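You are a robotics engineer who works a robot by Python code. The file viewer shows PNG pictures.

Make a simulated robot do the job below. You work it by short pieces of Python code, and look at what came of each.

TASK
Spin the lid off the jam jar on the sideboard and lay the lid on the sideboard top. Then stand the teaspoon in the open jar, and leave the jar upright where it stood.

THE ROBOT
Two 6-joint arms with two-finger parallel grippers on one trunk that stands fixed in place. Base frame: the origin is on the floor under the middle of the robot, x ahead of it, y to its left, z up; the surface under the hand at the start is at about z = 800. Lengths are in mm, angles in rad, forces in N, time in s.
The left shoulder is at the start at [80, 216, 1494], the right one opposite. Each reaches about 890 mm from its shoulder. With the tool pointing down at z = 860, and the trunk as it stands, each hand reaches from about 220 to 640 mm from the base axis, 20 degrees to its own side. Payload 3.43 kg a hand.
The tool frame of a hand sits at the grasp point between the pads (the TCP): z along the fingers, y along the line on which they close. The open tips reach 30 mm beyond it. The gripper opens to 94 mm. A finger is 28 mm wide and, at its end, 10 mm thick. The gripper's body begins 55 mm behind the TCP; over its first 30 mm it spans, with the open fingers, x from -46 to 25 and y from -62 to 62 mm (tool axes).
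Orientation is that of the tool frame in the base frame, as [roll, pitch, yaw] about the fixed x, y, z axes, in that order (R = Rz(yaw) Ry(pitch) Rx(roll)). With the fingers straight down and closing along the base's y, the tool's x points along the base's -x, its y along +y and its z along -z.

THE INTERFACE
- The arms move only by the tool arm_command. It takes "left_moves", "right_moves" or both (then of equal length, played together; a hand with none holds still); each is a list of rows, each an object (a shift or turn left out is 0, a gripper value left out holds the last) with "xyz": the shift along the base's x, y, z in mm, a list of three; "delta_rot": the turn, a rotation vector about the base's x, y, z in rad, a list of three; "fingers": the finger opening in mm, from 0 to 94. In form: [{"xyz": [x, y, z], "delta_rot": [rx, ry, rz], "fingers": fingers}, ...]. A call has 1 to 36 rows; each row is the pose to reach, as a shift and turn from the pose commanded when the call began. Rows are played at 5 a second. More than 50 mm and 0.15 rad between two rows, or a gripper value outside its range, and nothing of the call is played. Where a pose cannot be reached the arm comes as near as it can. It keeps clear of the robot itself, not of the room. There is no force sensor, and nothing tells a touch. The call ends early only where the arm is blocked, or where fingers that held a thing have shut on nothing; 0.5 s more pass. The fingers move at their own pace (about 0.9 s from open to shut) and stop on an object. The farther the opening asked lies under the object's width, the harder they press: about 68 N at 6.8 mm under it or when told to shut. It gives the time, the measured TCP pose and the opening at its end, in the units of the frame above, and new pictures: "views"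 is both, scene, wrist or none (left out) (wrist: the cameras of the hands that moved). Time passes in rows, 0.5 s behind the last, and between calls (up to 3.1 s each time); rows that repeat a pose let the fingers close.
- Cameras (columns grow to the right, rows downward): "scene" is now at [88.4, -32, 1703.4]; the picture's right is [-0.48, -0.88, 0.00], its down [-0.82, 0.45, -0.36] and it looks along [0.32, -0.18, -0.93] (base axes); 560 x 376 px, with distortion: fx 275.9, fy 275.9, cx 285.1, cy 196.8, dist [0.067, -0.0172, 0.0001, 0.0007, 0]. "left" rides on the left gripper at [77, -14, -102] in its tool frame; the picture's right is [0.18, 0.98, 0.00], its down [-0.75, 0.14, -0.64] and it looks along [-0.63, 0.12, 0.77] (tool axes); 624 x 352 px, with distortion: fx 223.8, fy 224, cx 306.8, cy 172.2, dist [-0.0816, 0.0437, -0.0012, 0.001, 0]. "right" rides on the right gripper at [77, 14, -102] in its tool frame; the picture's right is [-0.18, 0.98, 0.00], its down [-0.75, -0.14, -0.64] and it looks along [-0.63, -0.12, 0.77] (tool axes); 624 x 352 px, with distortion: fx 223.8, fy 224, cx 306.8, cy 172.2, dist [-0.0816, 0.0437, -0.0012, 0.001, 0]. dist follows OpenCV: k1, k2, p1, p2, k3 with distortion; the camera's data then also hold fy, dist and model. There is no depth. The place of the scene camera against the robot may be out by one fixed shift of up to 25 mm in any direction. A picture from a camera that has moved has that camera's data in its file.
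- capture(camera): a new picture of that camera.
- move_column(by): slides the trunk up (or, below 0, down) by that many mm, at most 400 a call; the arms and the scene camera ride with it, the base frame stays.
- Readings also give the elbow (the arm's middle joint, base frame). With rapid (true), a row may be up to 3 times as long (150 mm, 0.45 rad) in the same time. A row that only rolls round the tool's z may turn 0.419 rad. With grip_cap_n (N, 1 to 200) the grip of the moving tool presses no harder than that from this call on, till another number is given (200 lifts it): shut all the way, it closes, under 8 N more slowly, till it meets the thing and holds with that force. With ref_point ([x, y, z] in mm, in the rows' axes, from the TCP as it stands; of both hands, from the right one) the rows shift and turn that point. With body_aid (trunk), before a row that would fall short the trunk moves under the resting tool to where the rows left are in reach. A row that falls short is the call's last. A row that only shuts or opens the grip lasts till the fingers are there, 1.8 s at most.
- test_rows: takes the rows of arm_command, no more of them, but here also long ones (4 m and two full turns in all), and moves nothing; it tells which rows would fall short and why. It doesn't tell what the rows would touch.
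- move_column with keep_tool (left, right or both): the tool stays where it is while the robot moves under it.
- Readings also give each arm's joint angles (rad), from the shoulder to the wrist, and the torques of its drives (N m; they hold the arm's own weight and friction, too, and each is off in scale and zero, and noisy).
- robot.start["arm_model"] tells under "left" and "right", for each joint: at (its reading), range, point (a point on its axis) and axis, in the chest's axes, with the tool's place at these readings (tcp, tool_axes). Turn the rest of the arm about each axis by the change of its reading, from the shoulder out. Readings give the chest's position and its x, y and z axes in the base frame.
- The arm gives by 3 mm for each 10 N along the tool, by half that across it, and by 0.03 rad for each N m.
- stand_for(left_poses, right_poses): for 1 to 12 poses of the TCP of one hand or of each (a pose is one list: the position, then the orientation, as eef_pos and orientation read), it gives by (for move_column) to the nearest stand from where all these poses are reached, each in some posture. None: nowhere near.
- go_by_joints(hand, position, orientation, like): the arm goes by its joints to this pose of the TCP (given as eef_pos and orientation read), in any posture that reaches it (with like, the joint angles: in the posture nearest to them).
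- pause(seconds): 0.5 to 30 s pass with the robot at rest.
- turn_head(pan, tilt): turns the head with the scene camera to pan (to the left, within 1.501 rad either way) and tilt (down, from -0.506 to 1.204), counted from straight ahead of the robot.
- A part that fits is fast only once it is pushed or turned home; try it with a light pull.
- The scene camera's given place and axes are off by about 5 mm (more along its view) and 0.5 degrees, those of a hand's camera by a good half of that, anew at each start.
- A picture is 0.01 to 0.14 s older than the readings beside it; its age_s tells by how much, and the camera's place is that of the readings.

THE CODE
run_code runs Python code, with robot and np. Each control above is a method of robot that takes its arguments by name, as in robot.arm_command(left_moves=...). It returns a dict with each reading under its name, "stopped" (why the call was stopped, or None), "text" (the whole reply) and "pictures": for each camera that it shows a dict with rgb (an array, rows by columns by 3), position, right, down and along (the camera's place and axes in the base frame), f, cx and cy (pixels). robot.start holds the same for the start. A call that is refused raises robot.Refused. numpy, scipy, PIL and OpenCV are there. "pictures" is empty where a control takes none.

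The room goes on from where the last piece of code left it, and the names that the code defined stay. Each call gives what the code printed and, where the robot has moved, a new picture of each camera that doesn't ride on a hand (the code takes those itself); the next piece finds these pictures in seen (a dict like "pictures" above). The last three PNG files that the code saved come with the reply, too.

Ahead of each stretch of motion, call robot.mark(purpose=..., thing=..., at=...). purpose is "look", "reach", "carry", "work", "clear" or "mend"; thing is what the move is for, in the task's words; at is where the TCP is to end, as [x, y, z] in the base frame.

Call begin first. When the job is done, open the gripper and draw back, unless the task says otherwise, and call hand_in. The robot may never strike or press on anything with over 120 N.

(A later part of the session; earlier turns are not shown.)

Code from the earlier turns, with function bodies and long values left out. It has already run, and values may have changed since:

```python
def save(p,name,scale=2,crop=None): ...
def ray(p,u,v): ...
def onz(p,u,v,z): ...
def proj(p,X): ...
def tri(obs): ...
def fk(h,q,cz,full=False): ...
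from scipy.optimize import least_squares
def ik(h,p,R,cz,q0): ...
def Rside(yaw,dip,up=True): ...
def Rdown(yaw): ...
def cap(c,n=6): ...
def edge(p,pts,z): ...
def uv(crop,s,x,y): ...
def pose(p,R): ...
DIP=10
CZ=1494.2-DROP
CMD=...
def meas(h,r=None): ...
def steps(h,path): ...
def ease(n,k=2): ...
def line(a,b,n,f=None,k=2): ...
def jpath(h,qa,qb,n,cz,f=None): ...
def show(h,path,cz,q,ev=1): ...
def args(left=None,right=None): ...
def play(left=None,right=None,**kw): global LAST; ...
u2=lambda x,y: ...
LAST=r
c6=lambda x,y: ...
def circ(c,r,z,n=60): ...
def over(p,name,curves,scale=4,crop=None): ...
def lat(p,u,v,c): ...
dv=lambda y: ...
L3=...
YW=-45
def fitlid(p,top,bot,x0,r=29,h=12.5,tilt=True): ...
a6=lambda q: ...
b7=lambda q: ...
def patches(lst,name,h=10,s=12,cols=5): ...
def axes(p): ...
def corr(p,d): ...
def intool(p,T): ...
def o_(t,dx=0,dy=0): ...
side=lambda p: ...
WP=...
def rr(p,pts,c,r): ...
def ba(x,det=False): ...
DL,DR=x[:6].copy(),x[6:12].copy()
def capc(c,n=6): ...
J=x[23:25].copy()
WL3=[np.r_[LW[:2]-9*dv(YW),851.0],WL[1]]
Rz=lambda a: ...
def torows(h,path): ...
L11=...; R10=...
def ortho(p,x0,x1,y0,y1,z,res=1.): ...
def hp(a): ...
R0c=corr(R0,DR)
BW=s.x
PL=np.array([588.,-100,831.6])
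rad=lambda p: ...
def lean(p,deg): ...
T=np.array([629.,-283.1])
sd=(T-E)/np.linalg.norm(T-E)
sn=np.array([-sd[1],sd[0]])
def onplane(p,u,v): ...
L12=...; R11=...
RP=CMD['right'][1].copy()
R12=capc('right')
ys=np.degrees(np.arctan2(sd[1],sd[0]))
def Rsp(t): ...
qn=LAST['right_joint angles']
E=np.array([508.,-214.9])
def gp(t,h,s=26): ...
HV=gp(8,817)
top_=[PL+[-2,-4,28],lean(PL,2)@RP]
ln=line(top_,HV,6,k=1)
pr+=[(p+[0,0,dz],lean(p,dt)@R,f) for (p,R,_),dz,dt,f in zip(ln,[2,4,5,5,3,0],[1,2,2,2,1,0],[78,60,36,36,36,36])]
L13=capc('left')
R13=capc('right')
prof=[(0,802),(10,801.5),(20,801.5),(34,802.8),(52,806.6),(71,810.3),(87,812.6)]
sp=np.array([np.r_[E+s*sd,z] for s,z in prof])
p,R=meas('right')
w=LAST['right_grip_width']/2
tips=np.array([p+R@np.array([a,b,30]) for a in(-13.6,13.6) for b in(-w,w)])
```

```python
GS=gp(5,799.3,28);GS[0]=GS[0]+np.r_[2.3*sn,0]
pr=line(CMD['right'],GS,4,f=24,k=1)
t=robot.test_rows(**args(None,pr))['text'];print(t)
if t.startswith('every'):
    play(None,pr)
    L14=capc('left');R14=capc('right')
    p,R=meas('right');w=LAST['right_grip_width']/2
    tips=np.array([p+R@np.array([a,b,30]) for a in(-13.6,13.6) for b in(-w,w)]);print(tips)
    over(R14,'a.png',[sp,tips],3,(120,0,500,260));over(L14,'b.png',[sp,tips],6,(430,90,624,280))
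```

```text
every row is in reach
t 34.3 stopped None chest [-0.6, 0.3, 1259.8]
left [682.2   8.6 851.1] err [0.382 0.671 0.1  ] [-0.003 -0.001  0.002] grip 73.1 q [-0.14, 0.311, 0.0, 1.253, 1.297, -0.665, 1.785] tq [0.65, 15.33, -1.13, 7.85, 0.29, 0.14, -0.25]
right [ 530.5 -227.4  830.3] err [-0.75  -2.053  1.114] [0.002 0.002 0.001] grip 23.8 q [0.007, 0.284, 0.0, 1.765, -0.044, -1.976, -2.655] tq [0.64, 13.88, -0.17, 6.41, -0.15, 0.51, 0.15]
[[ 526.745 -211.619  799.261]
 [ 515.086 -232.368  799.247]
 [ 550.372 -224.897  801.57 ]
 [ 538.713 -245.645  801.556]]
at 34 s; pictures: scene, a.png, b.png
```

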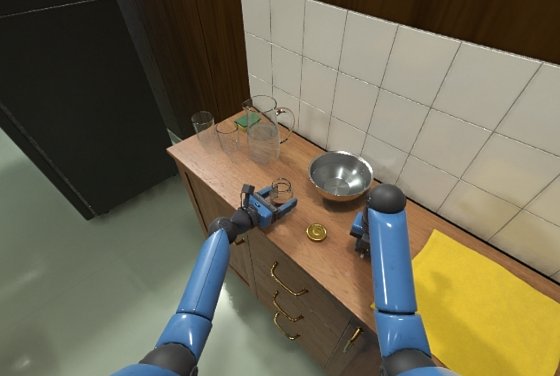

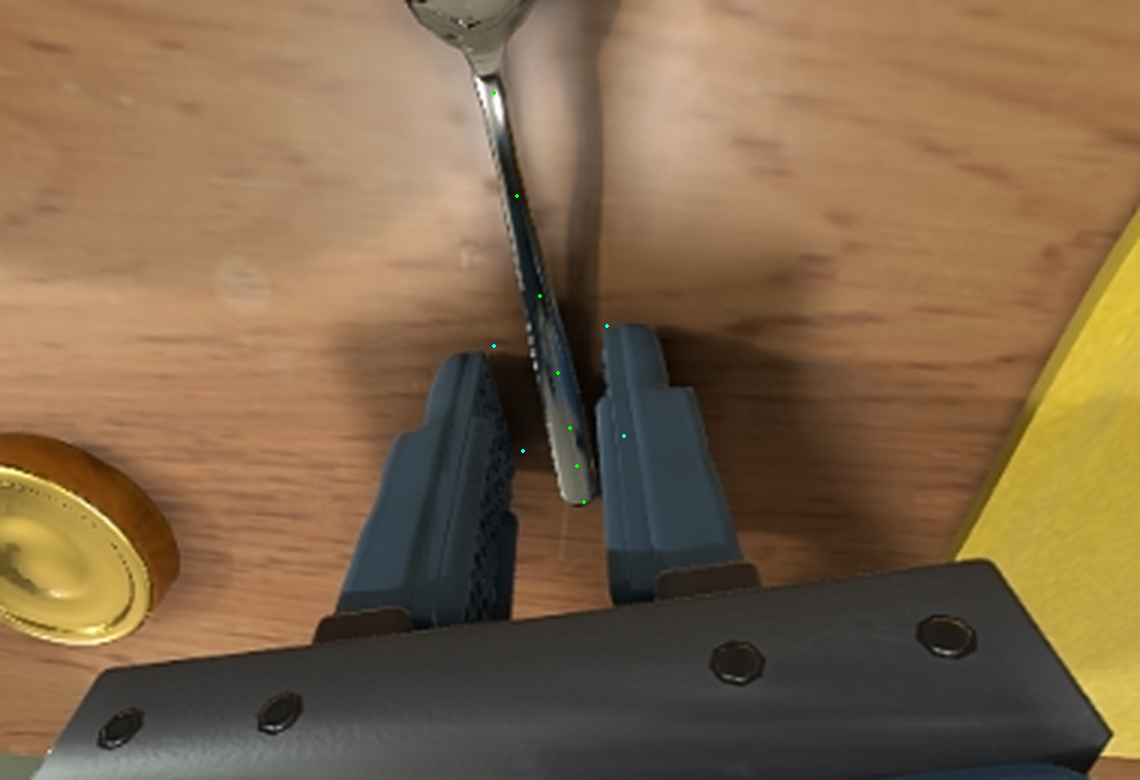

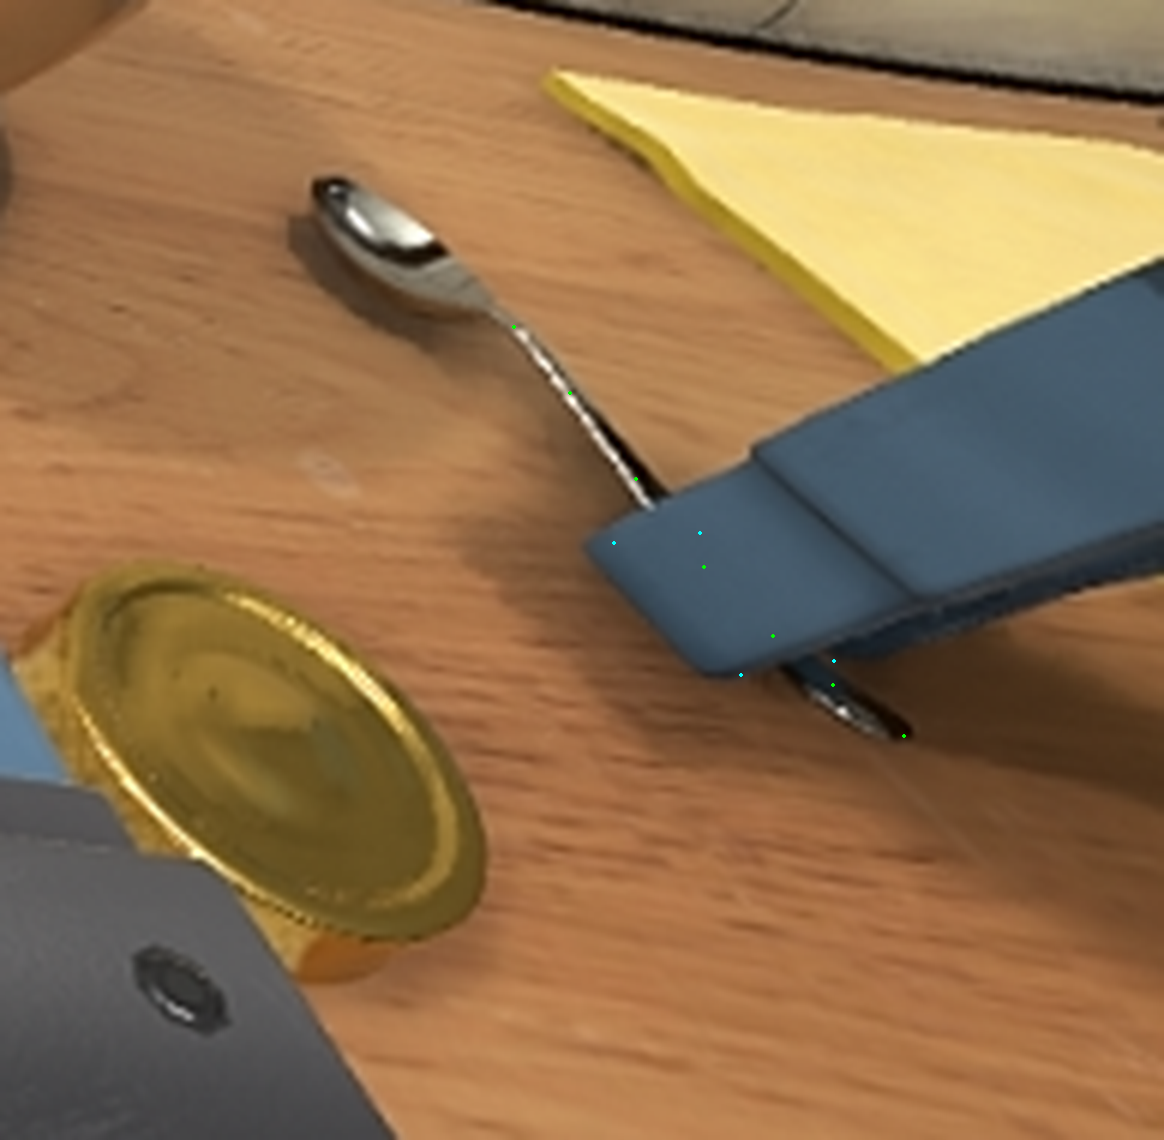

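```python
play(None,[(GS[0],GS[1],0)],grip_cap_n=45)
L15=capc('left');R15=capc('right');GSm=meas('right')
over(R15,'a.png',[sp],3,(120,0,500,260));over(L15,'b.png',[sp],6,(430,90,624,280))
rim=[u2(*q) for q in[(536,122),(560,92),(620,82),(700,100),(765,135),(795,180),(770,208),(700,212),(620,192),(560,160)]]
s=least_squares(lambda x:rr(L12,rim,np.r_[x[:2],904.5],x[2]),[688,2,26]);print(s.x,np.abs(s.fun).max())
```

```text
t 36.1 stopped None chest [-0.5, 0.4, 1259.8]
left [682.2   8.6 851.1] err [0.382 0.671 0.1  ] [-0.003 -0.001  0.002] grip 73.1 q [-0.14, 0.311, 0.0, 1.255, 1.297, -0.665, 1.787] tq [0.52, 15.34, -1.33, 8.01, 0.43, 0.32, -0.36]
right [ 530.6 -227.5  830.3] err [-0.65  -2.153  1.114] [0.003 0.003 0.001] grip 7.9 q [0.007, 0.284, 0.0, 1.765, -0.044, -1.976, -2.655] tq [0.23, 12.59, -0.22, 6.04, -0.12, 0.31, 0.11]
[685.657   7.181  25.676] 0.564735002401676
at 36 s; pictures: scene, a.png, b.png
```

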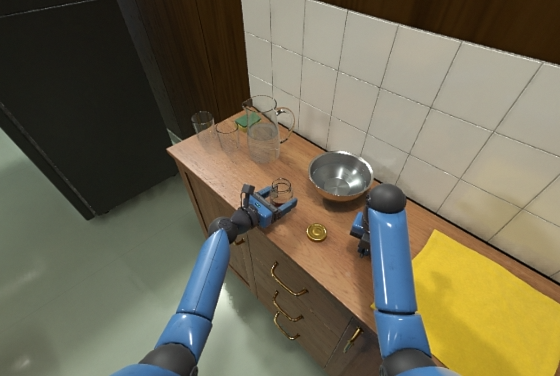

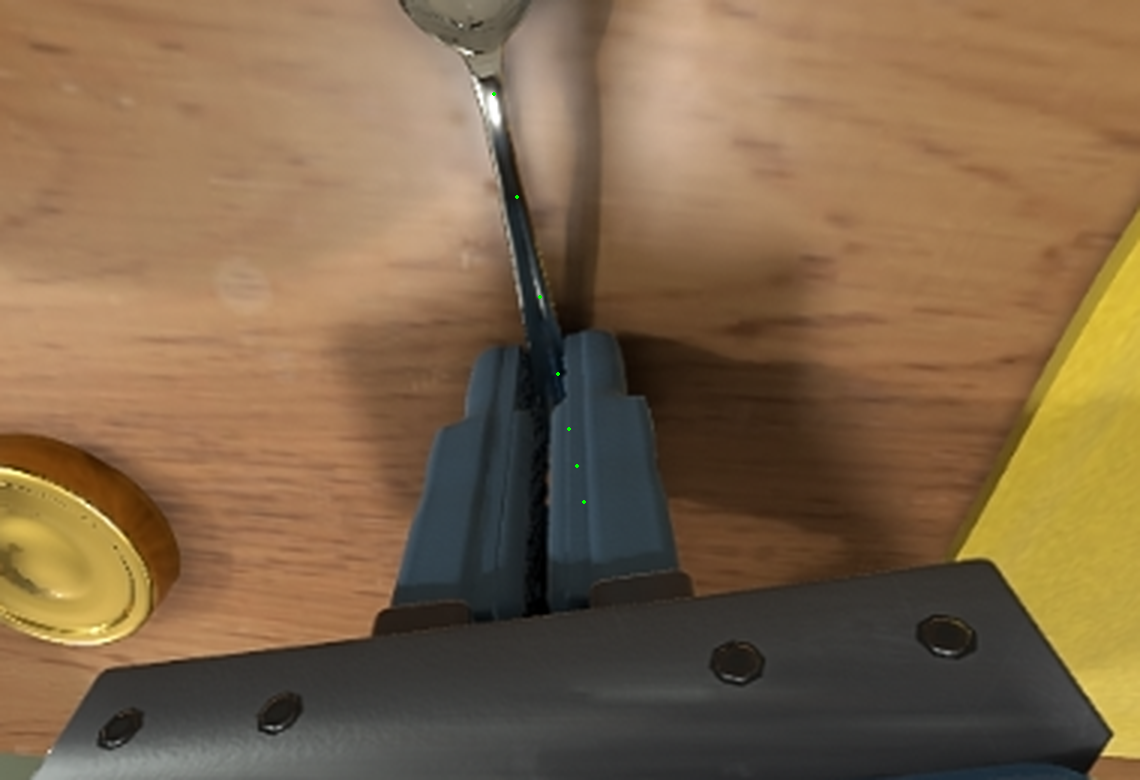

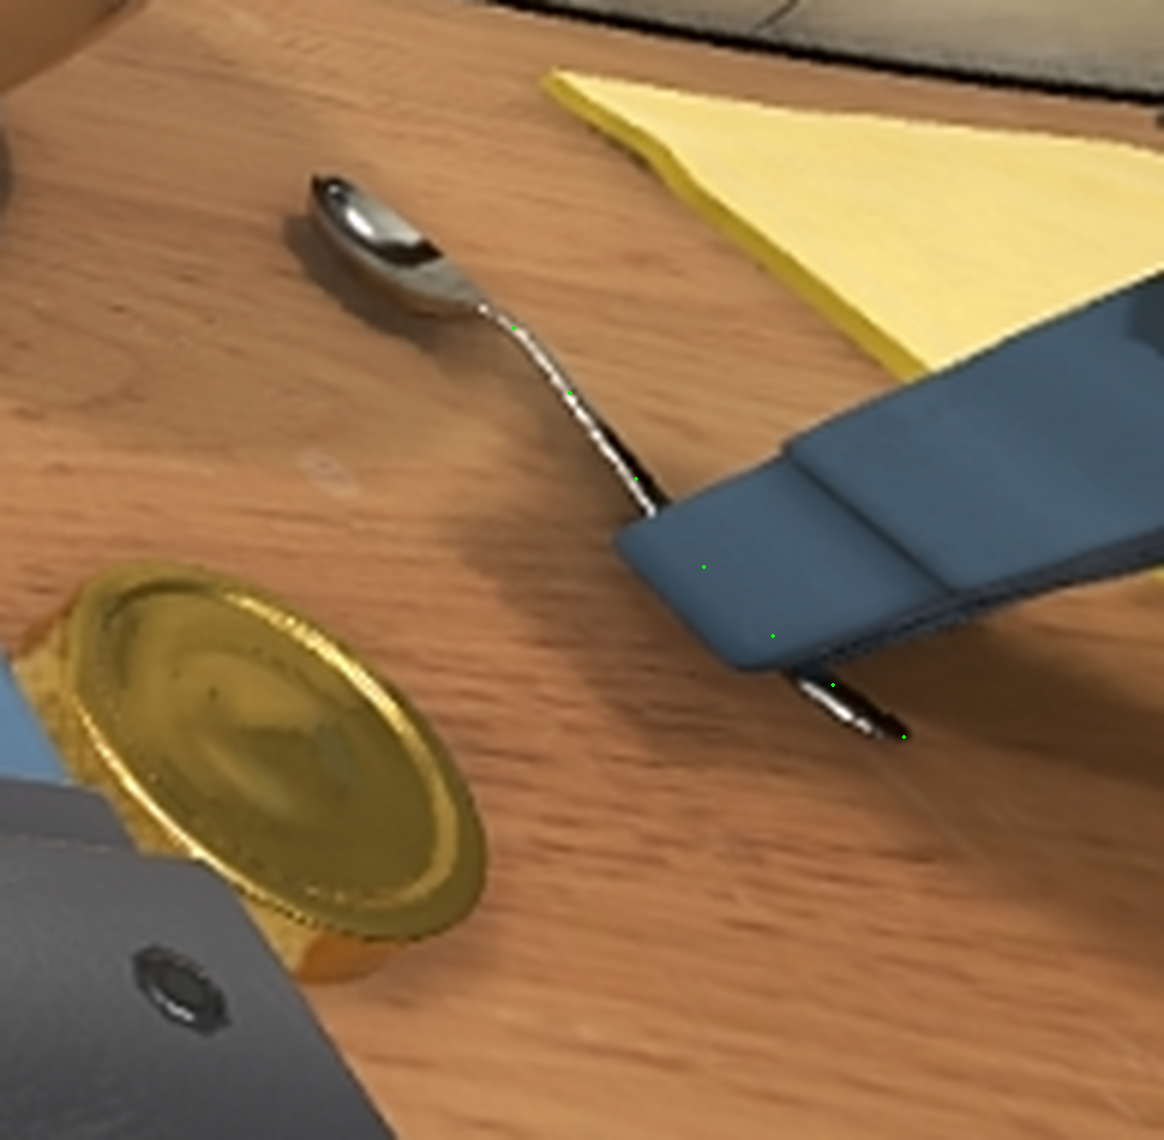

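```python
JW=np.array([689.,2.5])
tt=lambda X:GSm[1].T@(np.array(X)-GSm[0])
TIP=tt(np.r_[T+0.8*sn,809]);END=tt(np.r_[E+0.8*sn,802]);print(TIP,END)
SPT=np.array([tt(x_+np.r_[0.8*sn,0]) for x_ in sp]+[TIP])
YI=50;RI=Rside(YI,12,up=False)
ins=lambda off,z:[np.r_[JW+off*dv(YI),z]-RI@TIP,RI]
PRE=ins(3,922)
qa,_=ik('right',*GS,CZ,LAST['right_joint angles'])
qb,e=ik('right',*PRE,CZ,[0,0.5,0,1.7,1,-1.1,-0.8]);print(qb,e,ik('right',*ins(8,809),CZ,qb))
def lift(t,h):
    g=gp(t,h,28);return (g[0]+np.r_[2.3*sn,0],g[1],0)
pr=[lift(5.5,802),lift(7.5,810),lift(11,824),lift(16,842)]
q1,e=ik('right',*pr[-1][:2],CZ,qa);print(q1,e)
ss=ease(19);
for s_ in ss:
    q=q1+(qb-q1)*s_;q[1]+=0.05*np.sin(np.pi*s_)
    pr.append((*fk('right',q,CZ),0))
pr[-1]=(PRE[0],PRE[1],0)
print(steps('right',pr))
for p,R,f in pr:
    tp=p+R@TIP;c=p+R@np.array([90,14,-110])
    print(p.round(),'tip',tp.round(),'dBowl',round(np.linalg.norm(tp[:2]-BW[:2])-100),'dJar',round(np.linalg.norm(tp[:2]-JW)),'cam',c.round())
print(robot.test_rows(**args(None,pr))['text'])
```

```text
[110.867  -0.52   30.597] [-28.132  -0.697  26.058]
[-0.128  0.446  0.     1.663  0.88  -1.034 -0.743] 0.0 (array([-0.135,  0.374,  0.   ,  1.41 ,  1.074, -0.845, -1.073]), 0.0)
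[-0.051  0.226  0.     1.961 -0.159 -1.945 -2.654] 0.0
(np.float64(24.235455162181996), 0.1615254834359333)
[ 531. -225.  832.] tip [ 630. -280.  812.] dBowl 62 dJar 289 cam [ 593. -276.  950.]
[ 530. -225.  840.] tip [ 630. -280.  824.] dBowl 62 dJar 289 cam [ 588. -274.  961.]
[ 529. -224.  853.] tip [ 629. -280.  845.] dBowl 63 dJar 288 cam [ 580. -269.  979.]
[ 526. -223.  871.] tip [ 627. -279.  872.] dBowl 64 dJar 288 cam [ 568. -262. 1001.]
[ 533. -218.  873.] tip [ 632. -276.  875.] dBowl 58 dJar 284 cam [ 571. -262. 1003.]
[ 545. -208.  877.] tip [ 642. -271.  880.] dBowl 47 dJar 277 cam [ 575. -261. 1006.]
[ 563. -193.  884.] tip [ 655. -262.  887.] dBowl 31 dJar 267 cam [ 582. -258. 1010.]
[ 579. -178.  892.] tip [ 667. -252.  893.] dBowl 16 dJar 256 cam [ 587. -255. 1012.]
[ 594. -162.  901.] tip [ 677. -242.  898.] dBowl 1 dJar 245 cam [ 592. -252. 1013.]
[ 608. -146.  911.] tip [ 686. -230.  902.] dBowl -13 dJar 233 cam [ 597. -247. 1012.]
[ 621. -130.  922.] tip [ 694. -217.  904.] dBowl -27 dJar 220 cam [ 601. -241. 1010.]
[ 632. -115.  933.] tip [ 700. -203.  905.] dBowl -39 dJar 206 cam [ 604. -234. 1006.]
[642. -99. 943.] tip [ 705. -188.  906.] dBowl -48 dJar 191 cam [ 606. -225. 1002.]
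[650. -85. 954.] tip [ 709. -170.  905.] dBowl -51 dJar 174 cam [ 608. -214.  997.]
[657. -70. 965.] tip [ 710. -152.  904.] dBowl -47 dJar 156 cam [ 609. -202.  991.]
[663. -57. 976.] tip [ 711. -132.  903.] dBowl -35 dJar 136 cam [ 609. -189.  985.]
[669. -45. 987.] tip [ 710. -111.  902.] dBowl -18 dJar 115 cam [ 608. -174.  979.]
[673. -33. 997.] tip [708. -88. 902.] dBowl 3 dJar 93 cam [ 607. -158.  975.]
[ 677.  -23. 1007.] tip [705. -65. 904.] dBowl 25 dJar 69 cam [ 604. -141.  971.]
[ 680.  -14. 1017.] tip [701. -42. 908.] dBowl 48 dJar 46 cam [ 601. -123.  969.]
[ 683.   -7. 1027.] tip [696. -18. 913.] dBowl 72 dJar 22 cam [ 598. -106.  969.]
[ 685.   -2. 1034.] tip [693.  -3. 919.] dBowl 87 dJar 6 cam [595. -94. 971.]
[ 686.   -0. 1037.] tip [691.   5. 922.] dBowl 95 dJar 3 cam [594. -88. 972.]
every row is in reach
at 36 s; pictures: scene
```

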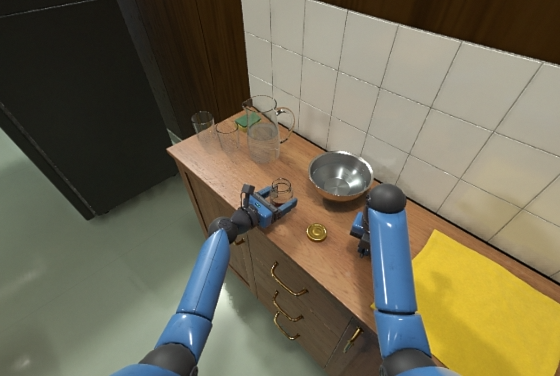

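```python
robot.mark(purpose='carry',thing='teaspoon',at=ins(8,809)[0].tolist())
play(None,pr[:4])
L16=capc('left');R16=capc('right');p,R=meas('right')
over(R16,'a.png',[p+SPT@R.T],3,(120,0,500,260));over(L16,'b.png',[p+SPT@R.T],5,(430,20,624,240))
pr2=[]
for s_ in ease(22):
    q=q1+(qb-q1)*s_;q[1]+=0.115*np.sin(np.pi*s_**1.35)
    pr2.append((*fk('right',q,CZ),0))
pr2[-1]=(PRE[0],PRE[1],0)
print(steps('right',pr2))
for p,R,f in pr2:
    tp=p+R@TIP;print('tip',tp.round(),'dBowl',round(np.linalg.norm(tp[:2]-BW[:2])-100),'dJar',round(np.linalg.norm(tp[:2]-JW)))
print(robot.test_rows(**args(None,pr2))['text'])
```

```text
t 37.4 stopped None chest [-0.4, 0.4, 1259.7]
left [682.3   8.5 851.1] err [0.482 0.571 0.1  ] [-0.003 -0.001 -0.   ] grip 73.1 q [-0.14, 0.311, 0.0, 1.255, 1.295, -0.665, 1.789] tq [1.04, 14.75, -0.87, 8.09, 0.25, 0.25, -0.3]
right [ 525.8 -223.3  871.6] err [-0.522 -0.726  0.762] [ 0.001 -0.    -0.001] grip 7.9 q [-0.049, 0.225, 0.0, 1.967, -0.157, -1.948, -2.656] tq [0.31, 13.37, -0.53, 6.69, -0.29, 0.42, 0.12]
(np.float64(23.743115690362337), 0.14306111426991425)
tip [ 631. -276.  874.] dBowl 59 dJar 285
tip [ 639. -272.  878.] dBowl 50 dJar 279
tip [ 651. -265.  885.] dBowl 36 dJar 270
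tip [ 663. -257.  893.] dBowl 21 dJar 260
tip [ 675. -248.  902.] dBowl 7 dJar 251
tip [ 686. -239.  910.] dBowl -8 dJar 241
tip [ 696. -228.  918.] dBowl -22 dJar 231
tip [ 706. -217.  926.] dBowl -36 dJar 220
tip [ 714. -205.  932.] dBowl -50 dJar 209
tip [ 721. -192.  938.] dBowl -62 dJar 197
tip [ 727. -177.  943.] dBowl -70 dJar 184
tip [ 731. -162.  946.] dBowl -69 dJar 170
tip [ 733. -146.  947.] dBowl -60 dJar 155
tip [ 734. -128.  947.] dBowl -45 dJar 138
tip [ 733. -110.  946.] dBowl -28 dJar 121
tip [730. -92. 943.] dBowl -9 dJar 102
tip [725. -72. 938.] dBowl 11 dJar 83
tip [718. -53. 934.] dBowl 32 dJar 62
tip [710. -33. 929.] dBowl 53 dJar 41
tip [701. -14. 925.] dBowl 74 dJar 20
tip [694.  -1. 923.] dBowl 88 dJar 7
tip [691.   5. 922.] dBowl 95 dJar 3
every row is in reach
at 37 s; pictures: scene, a.png, b.png
```

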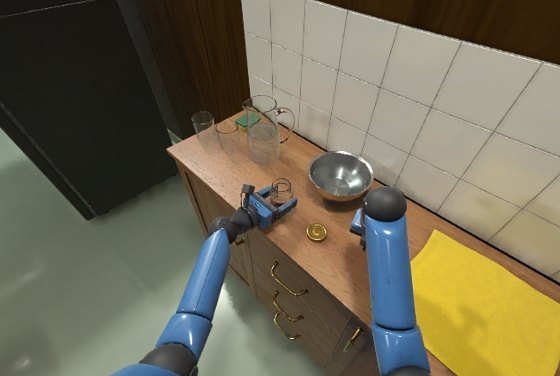

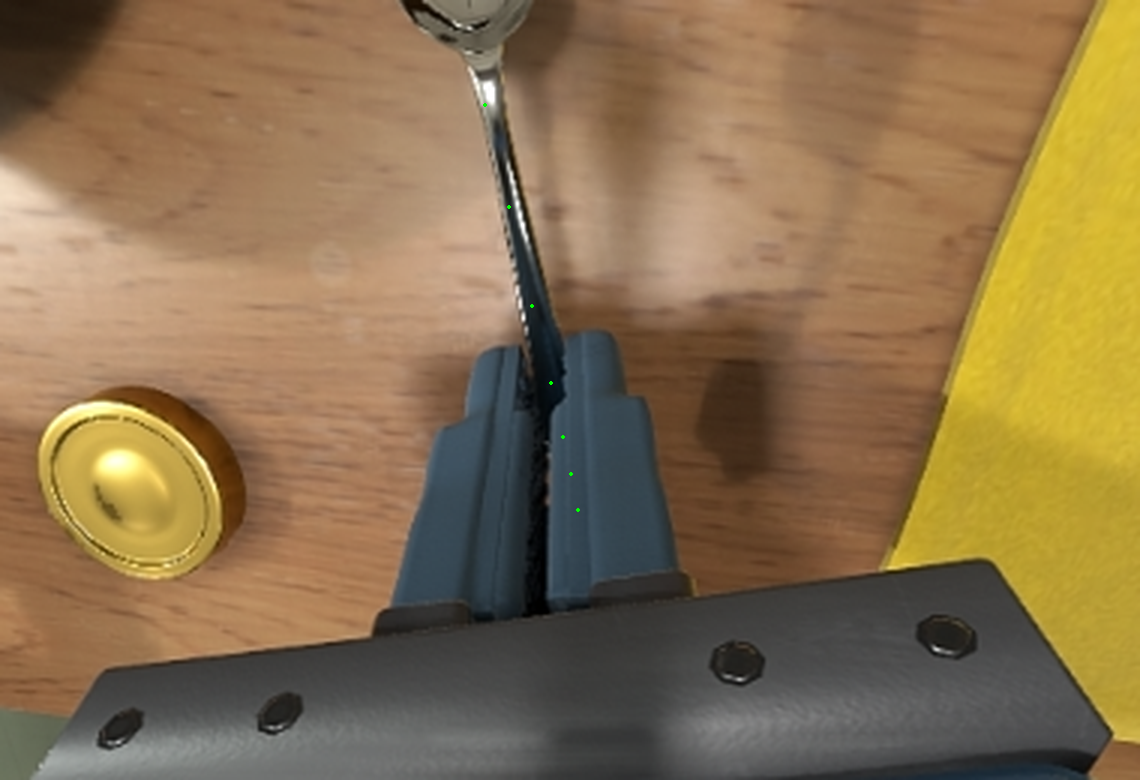

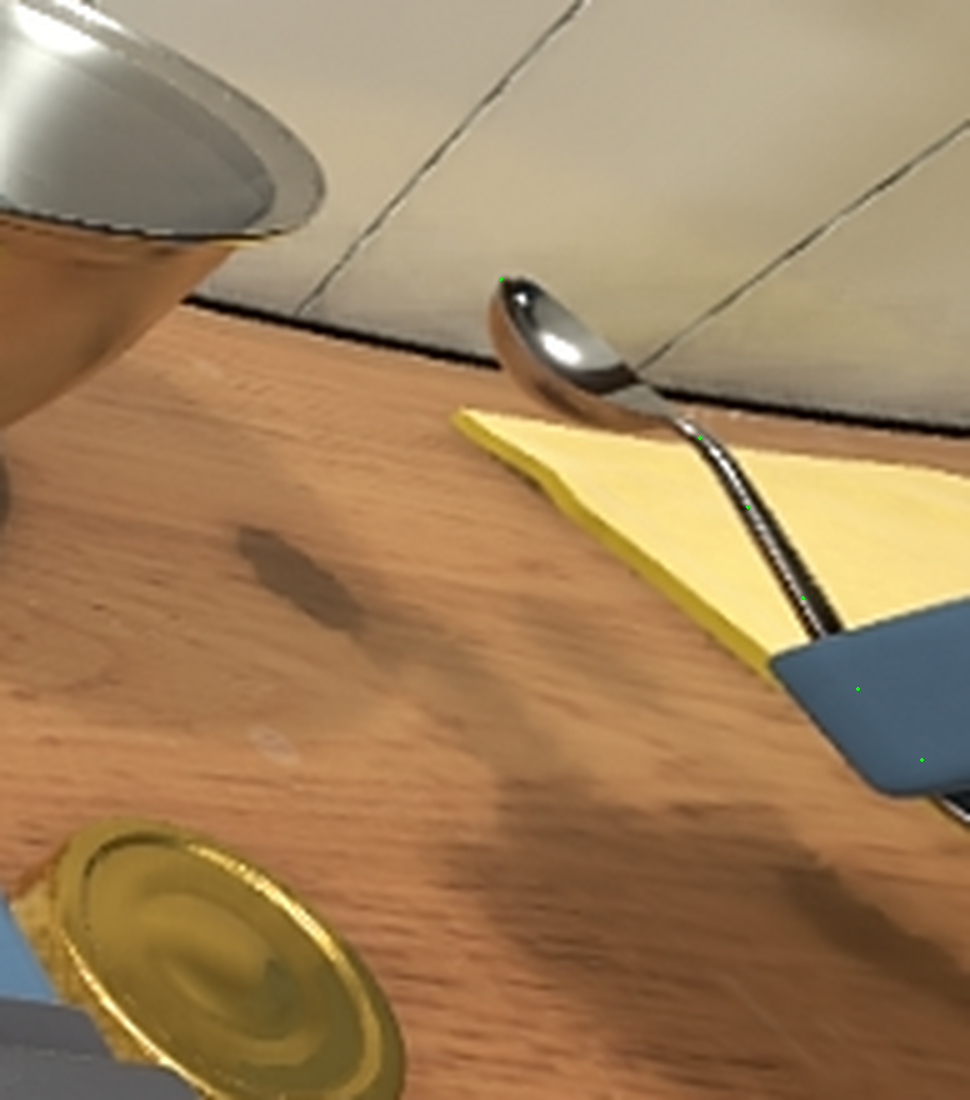

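```python
bump=[8,14,18,18,16,14,11,8,6,4,2,1]+[0]*10
pr3=[(p+[0,0,b],R,f) for (p,R,f),b in zip(pr2,bump)]
t=robot.test_rows(**args(None,pr3))['text'];print(t)
if t.startswith('every'):
    play(None,pr3)
    L17=capc('left');R17=capc('right');p,R=meas('right');print(p+R@TIP)
    cv=[p+SPT@R.T,circ(JW,27,902)]
    over(R17,'a.png',cv,2);over(L17,'b.png',cv,2)
```

```text
every row is in reach
t 42.3 stopped None chest [-0.3, 0.3, 1259.7]
left [682.3   8.6 851.1] err [0.482 0.671 0.1  ] [-0.003 -0.001 -0.   ] grip 73.1 q [-0.14, 0.311, 0.0, 1.255, 1.295, -0.665, 1.787] tq [0.94, 14.32, -1.19, 8.42, 0.24, 0.38, -0.28]
right [ 687.1   -1.  1037.8] err [ 0.991 -0.864  0.994] [ 0.001 -0.006  0.001] grip 7.9 q [-0.126, 0.447, 0.0, 1.662, 0.887, -1.035, -0.752] tq [0.08, 18.2, -0.21, 8.06, 0.4, 0.78, 0.16]
[692.629   4.042 923.031]
at 42 s; pictures: scene, a.png, b.png
```

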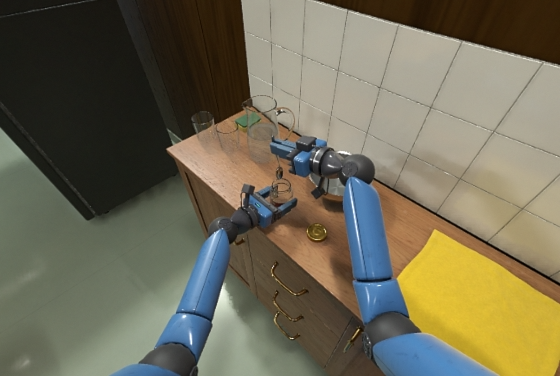

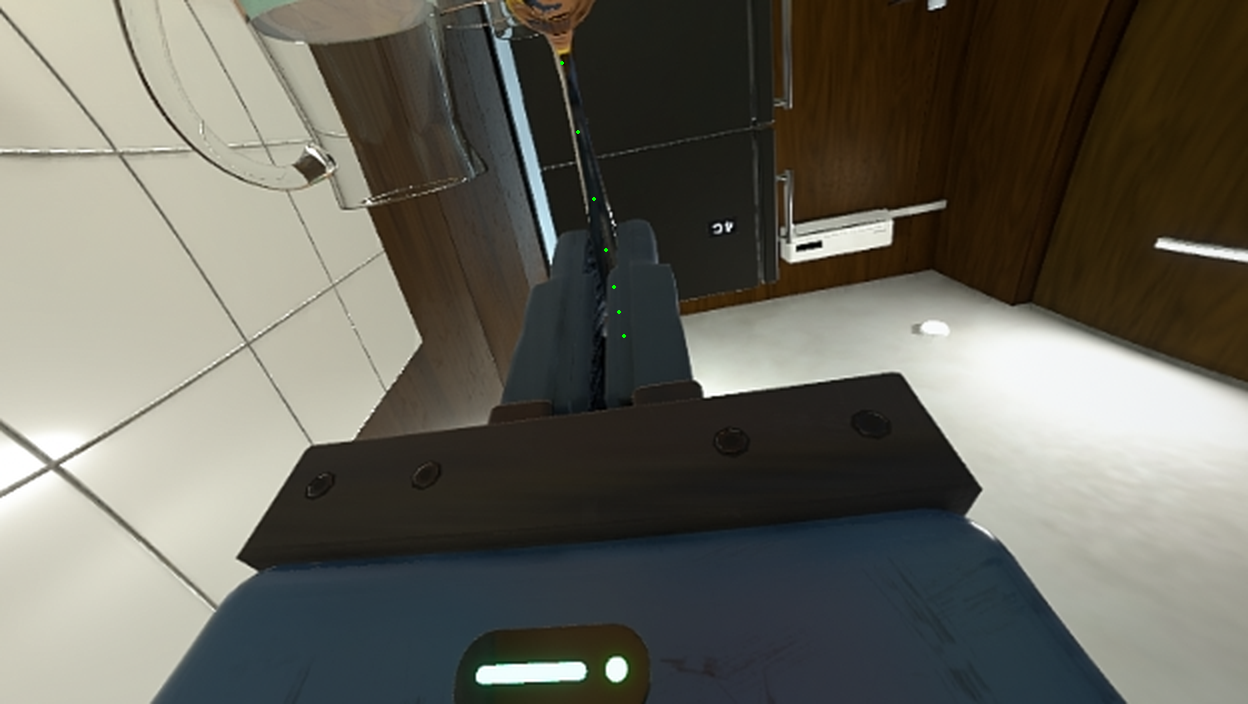

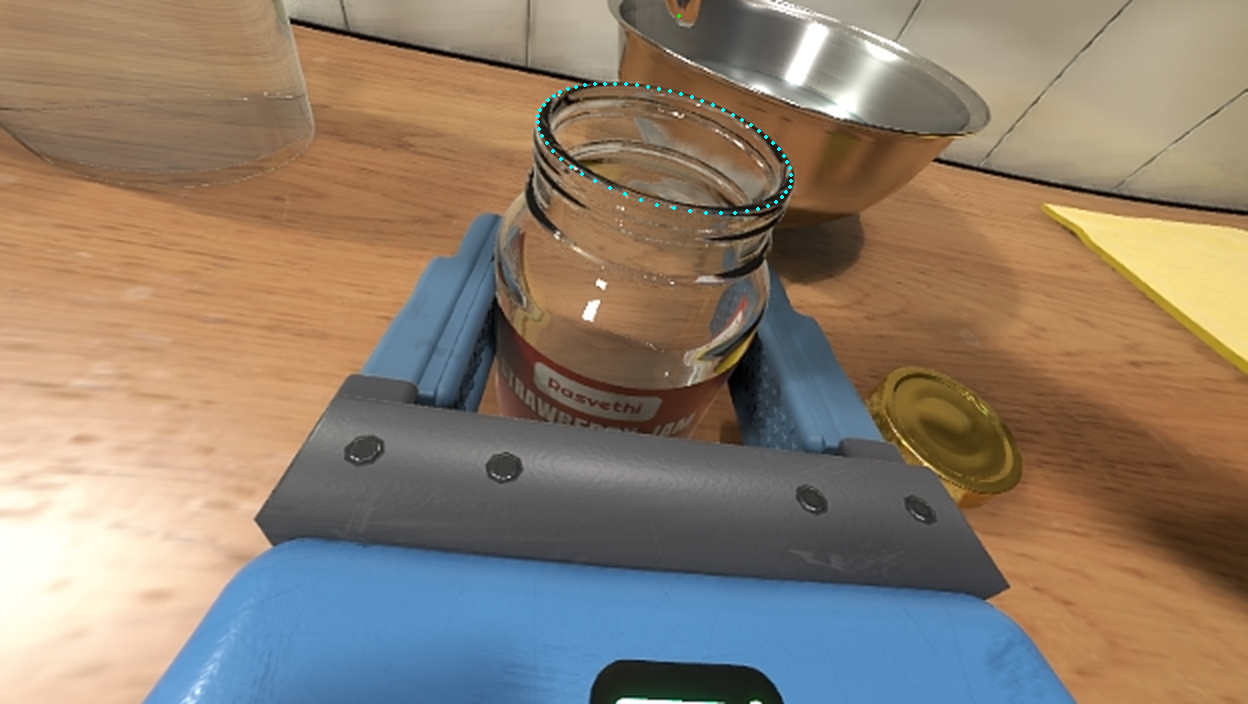

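```python
FIN=ins(4,806.5);FIN[0]+=[-0.7,0.7,0]
pr=line(CMD['right'],FIN,9,f=0,k=3)
t=robot.test_rows(**args(None,pr))['text'];print(t)
if t.startswith('every'):
    play(None,pr)
    L18=capc('left');R18=capc('right');p,R=meas('right');print(p+R@TIP)
    cv=[p+SPT@R.T]
    over(R18,'a.png',cv,2);over(L18,'b.png',cv,2)
```

```text
every row is in reach
t 44.6 stopped None chest [-0.3, 0.3, 1259.7]
left [682.3   8.6 851.1] err [0.482 0.671 0.1  ] [-0.003 -0.001 -0.   ] grip 73.1 q [-0.14, 0.311, 0.0, 1.255, 1.295, -0.665, 1.787] tq [0.92, 14.56, -0.74, 7.91, 0.25, 0.25, -0.31]
right [685.9  -0.2 922.5] err [-0.152 -1.53   1.194] [ 0.002 -0.005  0.006] grip 7.9 q [-0.129, 0.363, 0.0, 1.421, 1.082, -0.85, -1.084] tq [0.29, 16.51, -0.32, 8.01, 0.63, 0.6, 0.08]
[691.313   4.942 807.73 ]
at 45 s; pictures: scene, a.png, b.png
```

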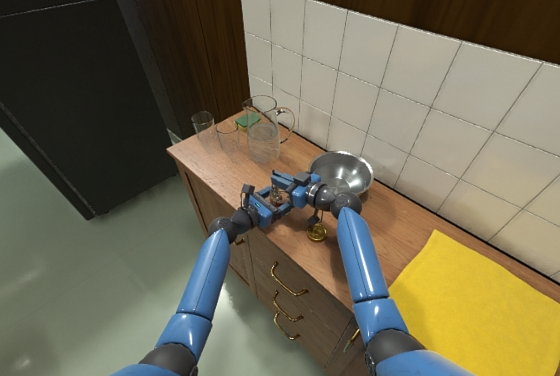

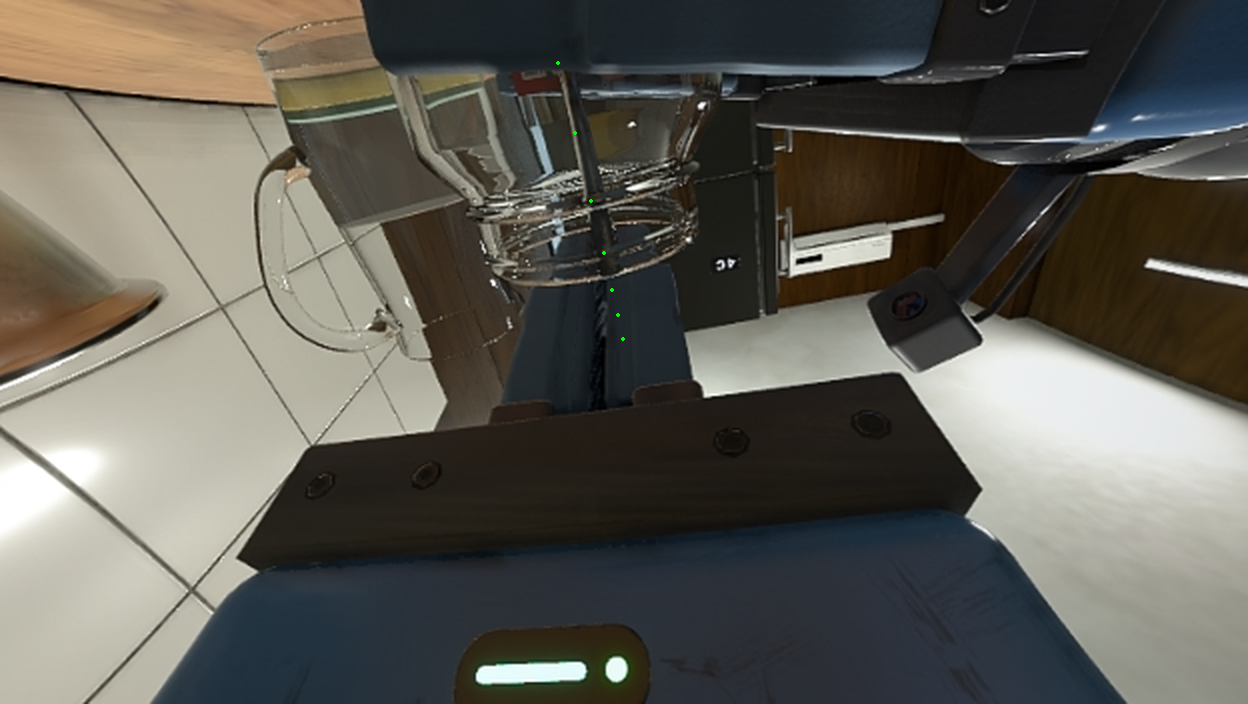

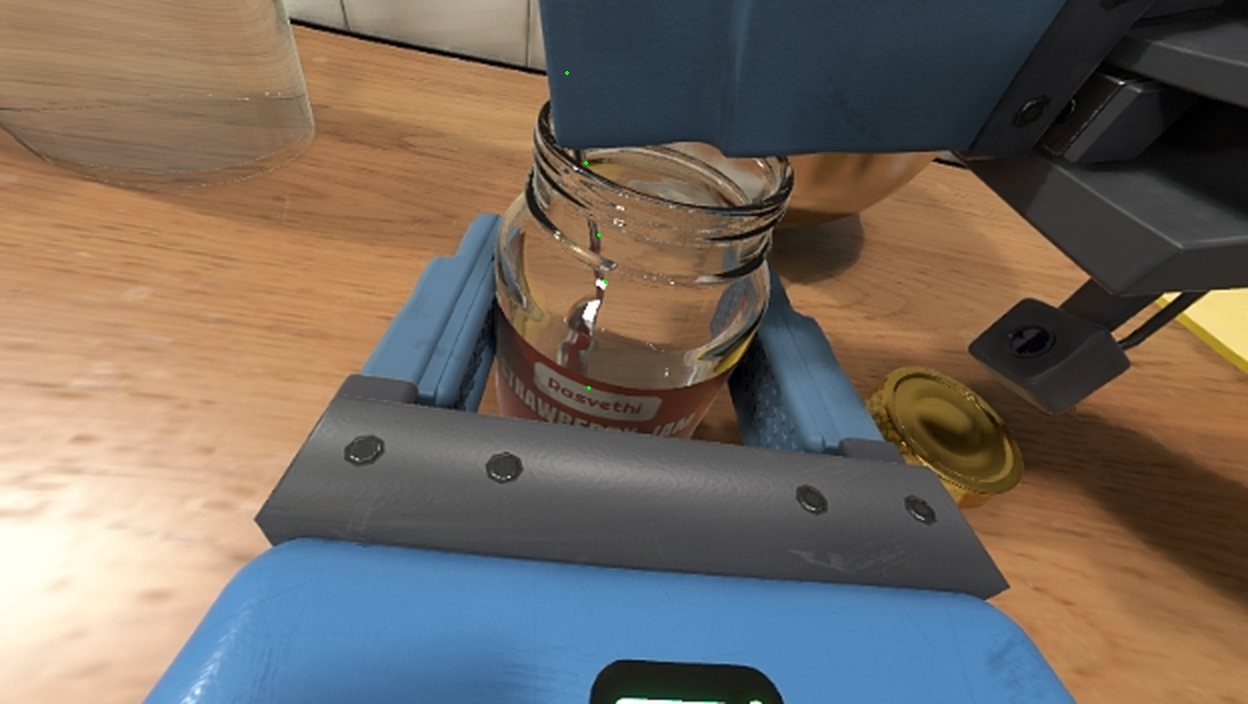

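```python
BK=[FIN[0]+np.r_[-95*dv(YI-10),65],RI]
pr=line(FIN,BK,6,f=60,k=2)
t=robot.test_rows(**args(None,pr))['text'];print(t)
robot.mark(purpose='clear',thing='teaspoon',at=BK[0].tolist())
play(None,[(FIN[0],RI,40)])
L19=capc('left');R19=capc('right')
save(L19,'a.png',2);save(R19,'b.png',2)
```

```text
every row is in reach
t 45.3 stopped None chest [-0.3, 0.3, 1259.7]
left [682.3   8.6 851.1] err [0.482 0.671 0.1  ] [-0.003 -0.001  0.002] grip 73.1 q [-0.14, 0.311, 0.0, 1.255, 1.295, -0.665, 1.789] tq [0.88, 14.51, -1.2, 7.92, 0.41, 0.35, -0.39]
right [687.    0.6 921.4] err [ 0.948 -0.73   0.094] [ 0.001 -0.005  0.002] grip 39.8 q [-0.129, 0.363, 0.0, 1.419, 1.084, -0.85, -1.086] tq [0.35, 16.1, -0.34, 8.32, 0.5, 0.53, 0.12]
at 45 s; pictures: scene, a.png, b.png
```

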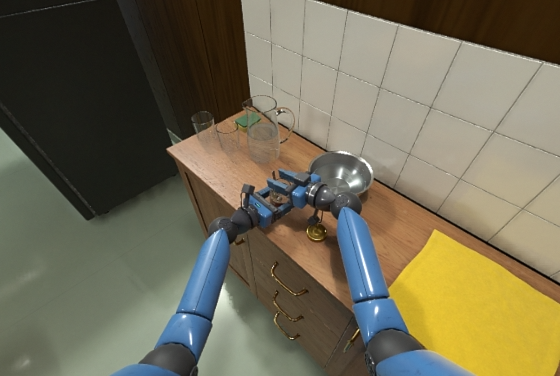

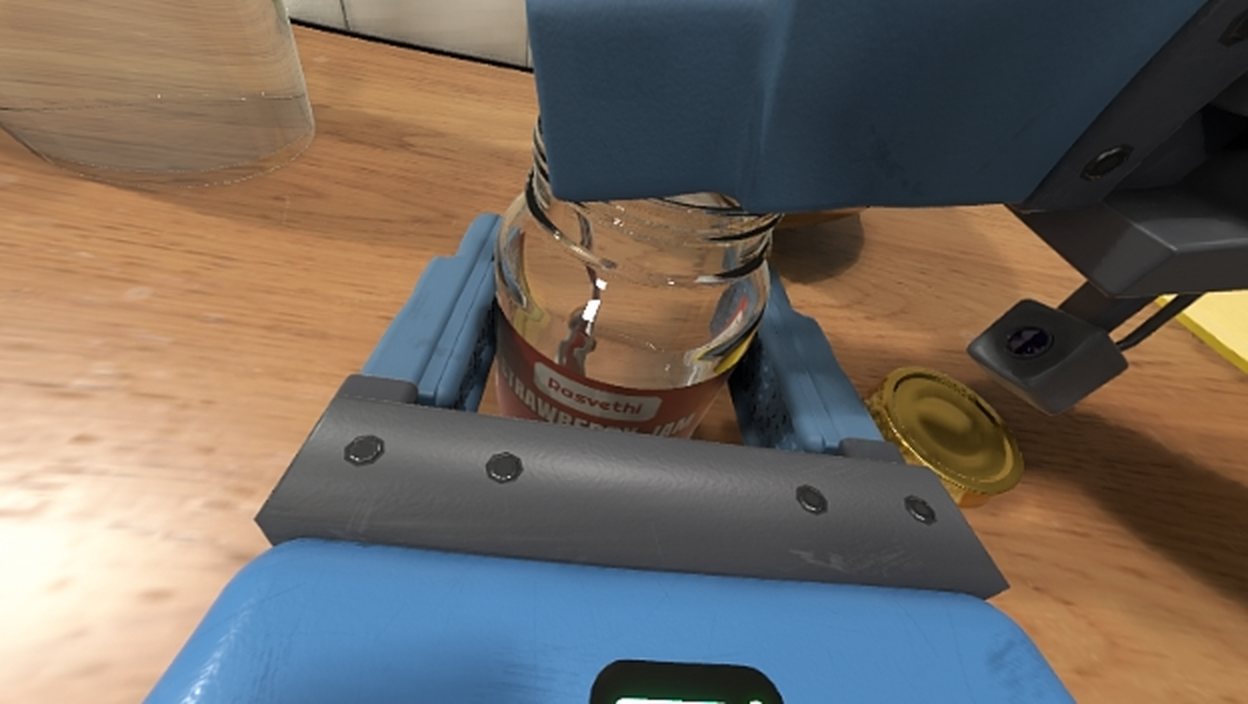

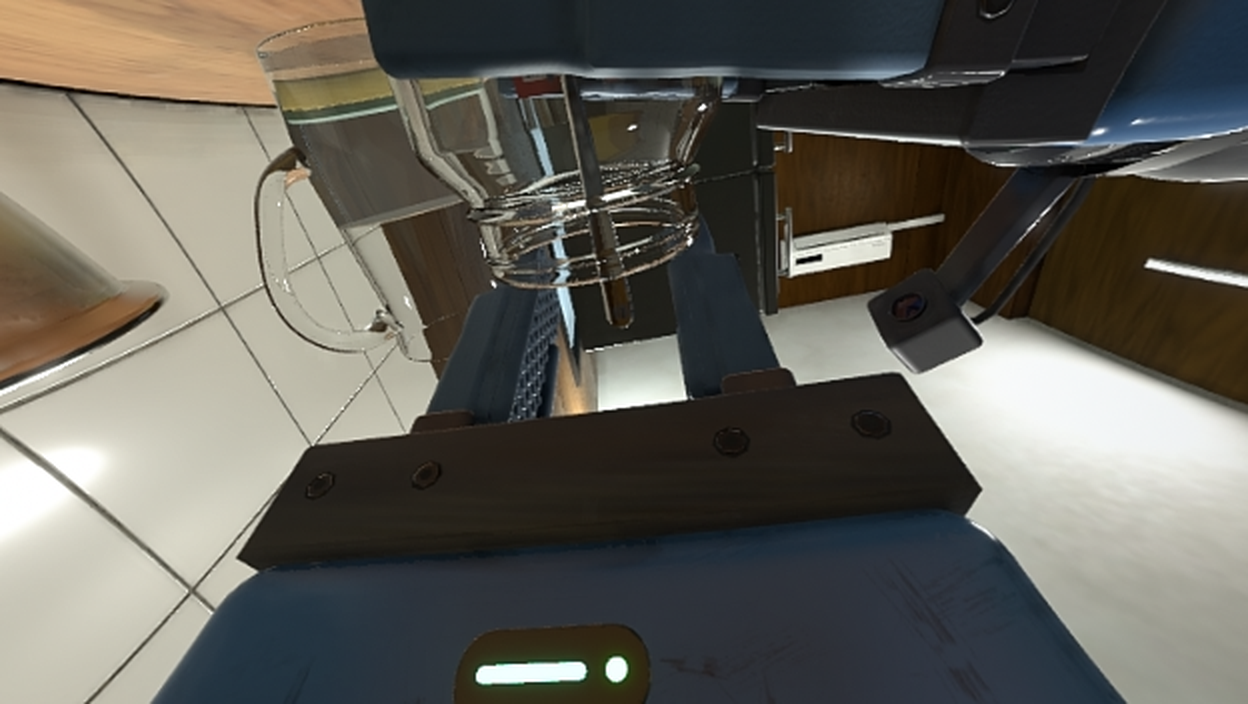

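```python
pr=[(p,R,f) for (p,R,_),f in zip(line(FIN,BK,6,k=2),[40,60,94,94,94,94])]
play(None,pr,grip_cap_n=200)
def az(p,u,v,c):
    o,d=ray(p,u,v);oc=o[:2]-c;A=d[:2]@d[:2];B=oc@d[:2];t=(-B-np.sqrt(B*B-A*(oc@oc-35.5**2)))/A;X=o+t*d;return np.degrees(np.arctan2(*(X[:2]-c)[::-1])),X[2]
print(az(corr(L3,DL),*u2(567,360),J),az(L19,*u2(597,393),JW))
YB=-31
p,R=meas('left');offs=(JW-p[:2])@dv(YW);print(offs)
GB=[np.r_[J-offs*dv(YB)-[1,0],851.0],Rside(YB,DIP)]
robot.mark(purpose='carry',thing='jam jar',at=GB[0].tolist())
play([(WL3[0]+[0,0,5],WL3[1],0),(WL3[0]+[0,0,12],WL3[1],0)])
L20=capc('left');R20=capc('right')
save(L20,'a.png',2);save(R20,'b.png',2)
```

```text
t 46.9 stopped None chest [-0.3, 0.3, 1259.7]
left [682.3   8.6 851.1] err [0.482 0.671 0.1  ] [-0.003 -0.001  0.002] grip 73.1 q [-0.14, 0.311, 0.0, 1.255, 1.295, -0.665, 1.787] tq [0.32, 14.21, -1.09, 8.11, 0.38, 0.35, -0.39]
right [612.6 -59.4 987.7] err [-0.678  0.335  1.394] [-0.003 -0.003  0.001] grip 93.8 q [-0.003, 0.194, 0.0, 1.874, 0.995, -1.096, -0.859] tq [0.07, 13.35, -0.12, 7.48, 0.67, 0.75, 0.07]
(np.float64(131.03490609991826), np.float64(859.8376284898302)) (np.float64(125.30581869170346), np.float64(856.4950186161834))
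9.05096679918784
t 47.8 stopped None chest [0.7, -0.1, 1259.1]
left [680.7   8.  862.8] err [-1.118  0.071 -0.2  ] [-0.001  0.003 -0.002] grip 73.1 q [-0.14, 0.305, 0.0, 1.299, 1.246, -0.677, 1.85] tq [0.37, 16.22, -1.17, 9.6, 0.61, 0.48, -0.31]
right [612.2 -60.1 987. ] err [-1.078 -0.365  0.694] [-0.003 -0.003 -0.   ] grip 93.8 q [-0.003, 0.195, 0.0, 1.871, 0.997, -1.094, -0.859] tq [0.3, 12.72, -0.33, 7.72, 0.57, 0.75, 0.1]
at 48 s; pictures: scene, a.png, b.png
```

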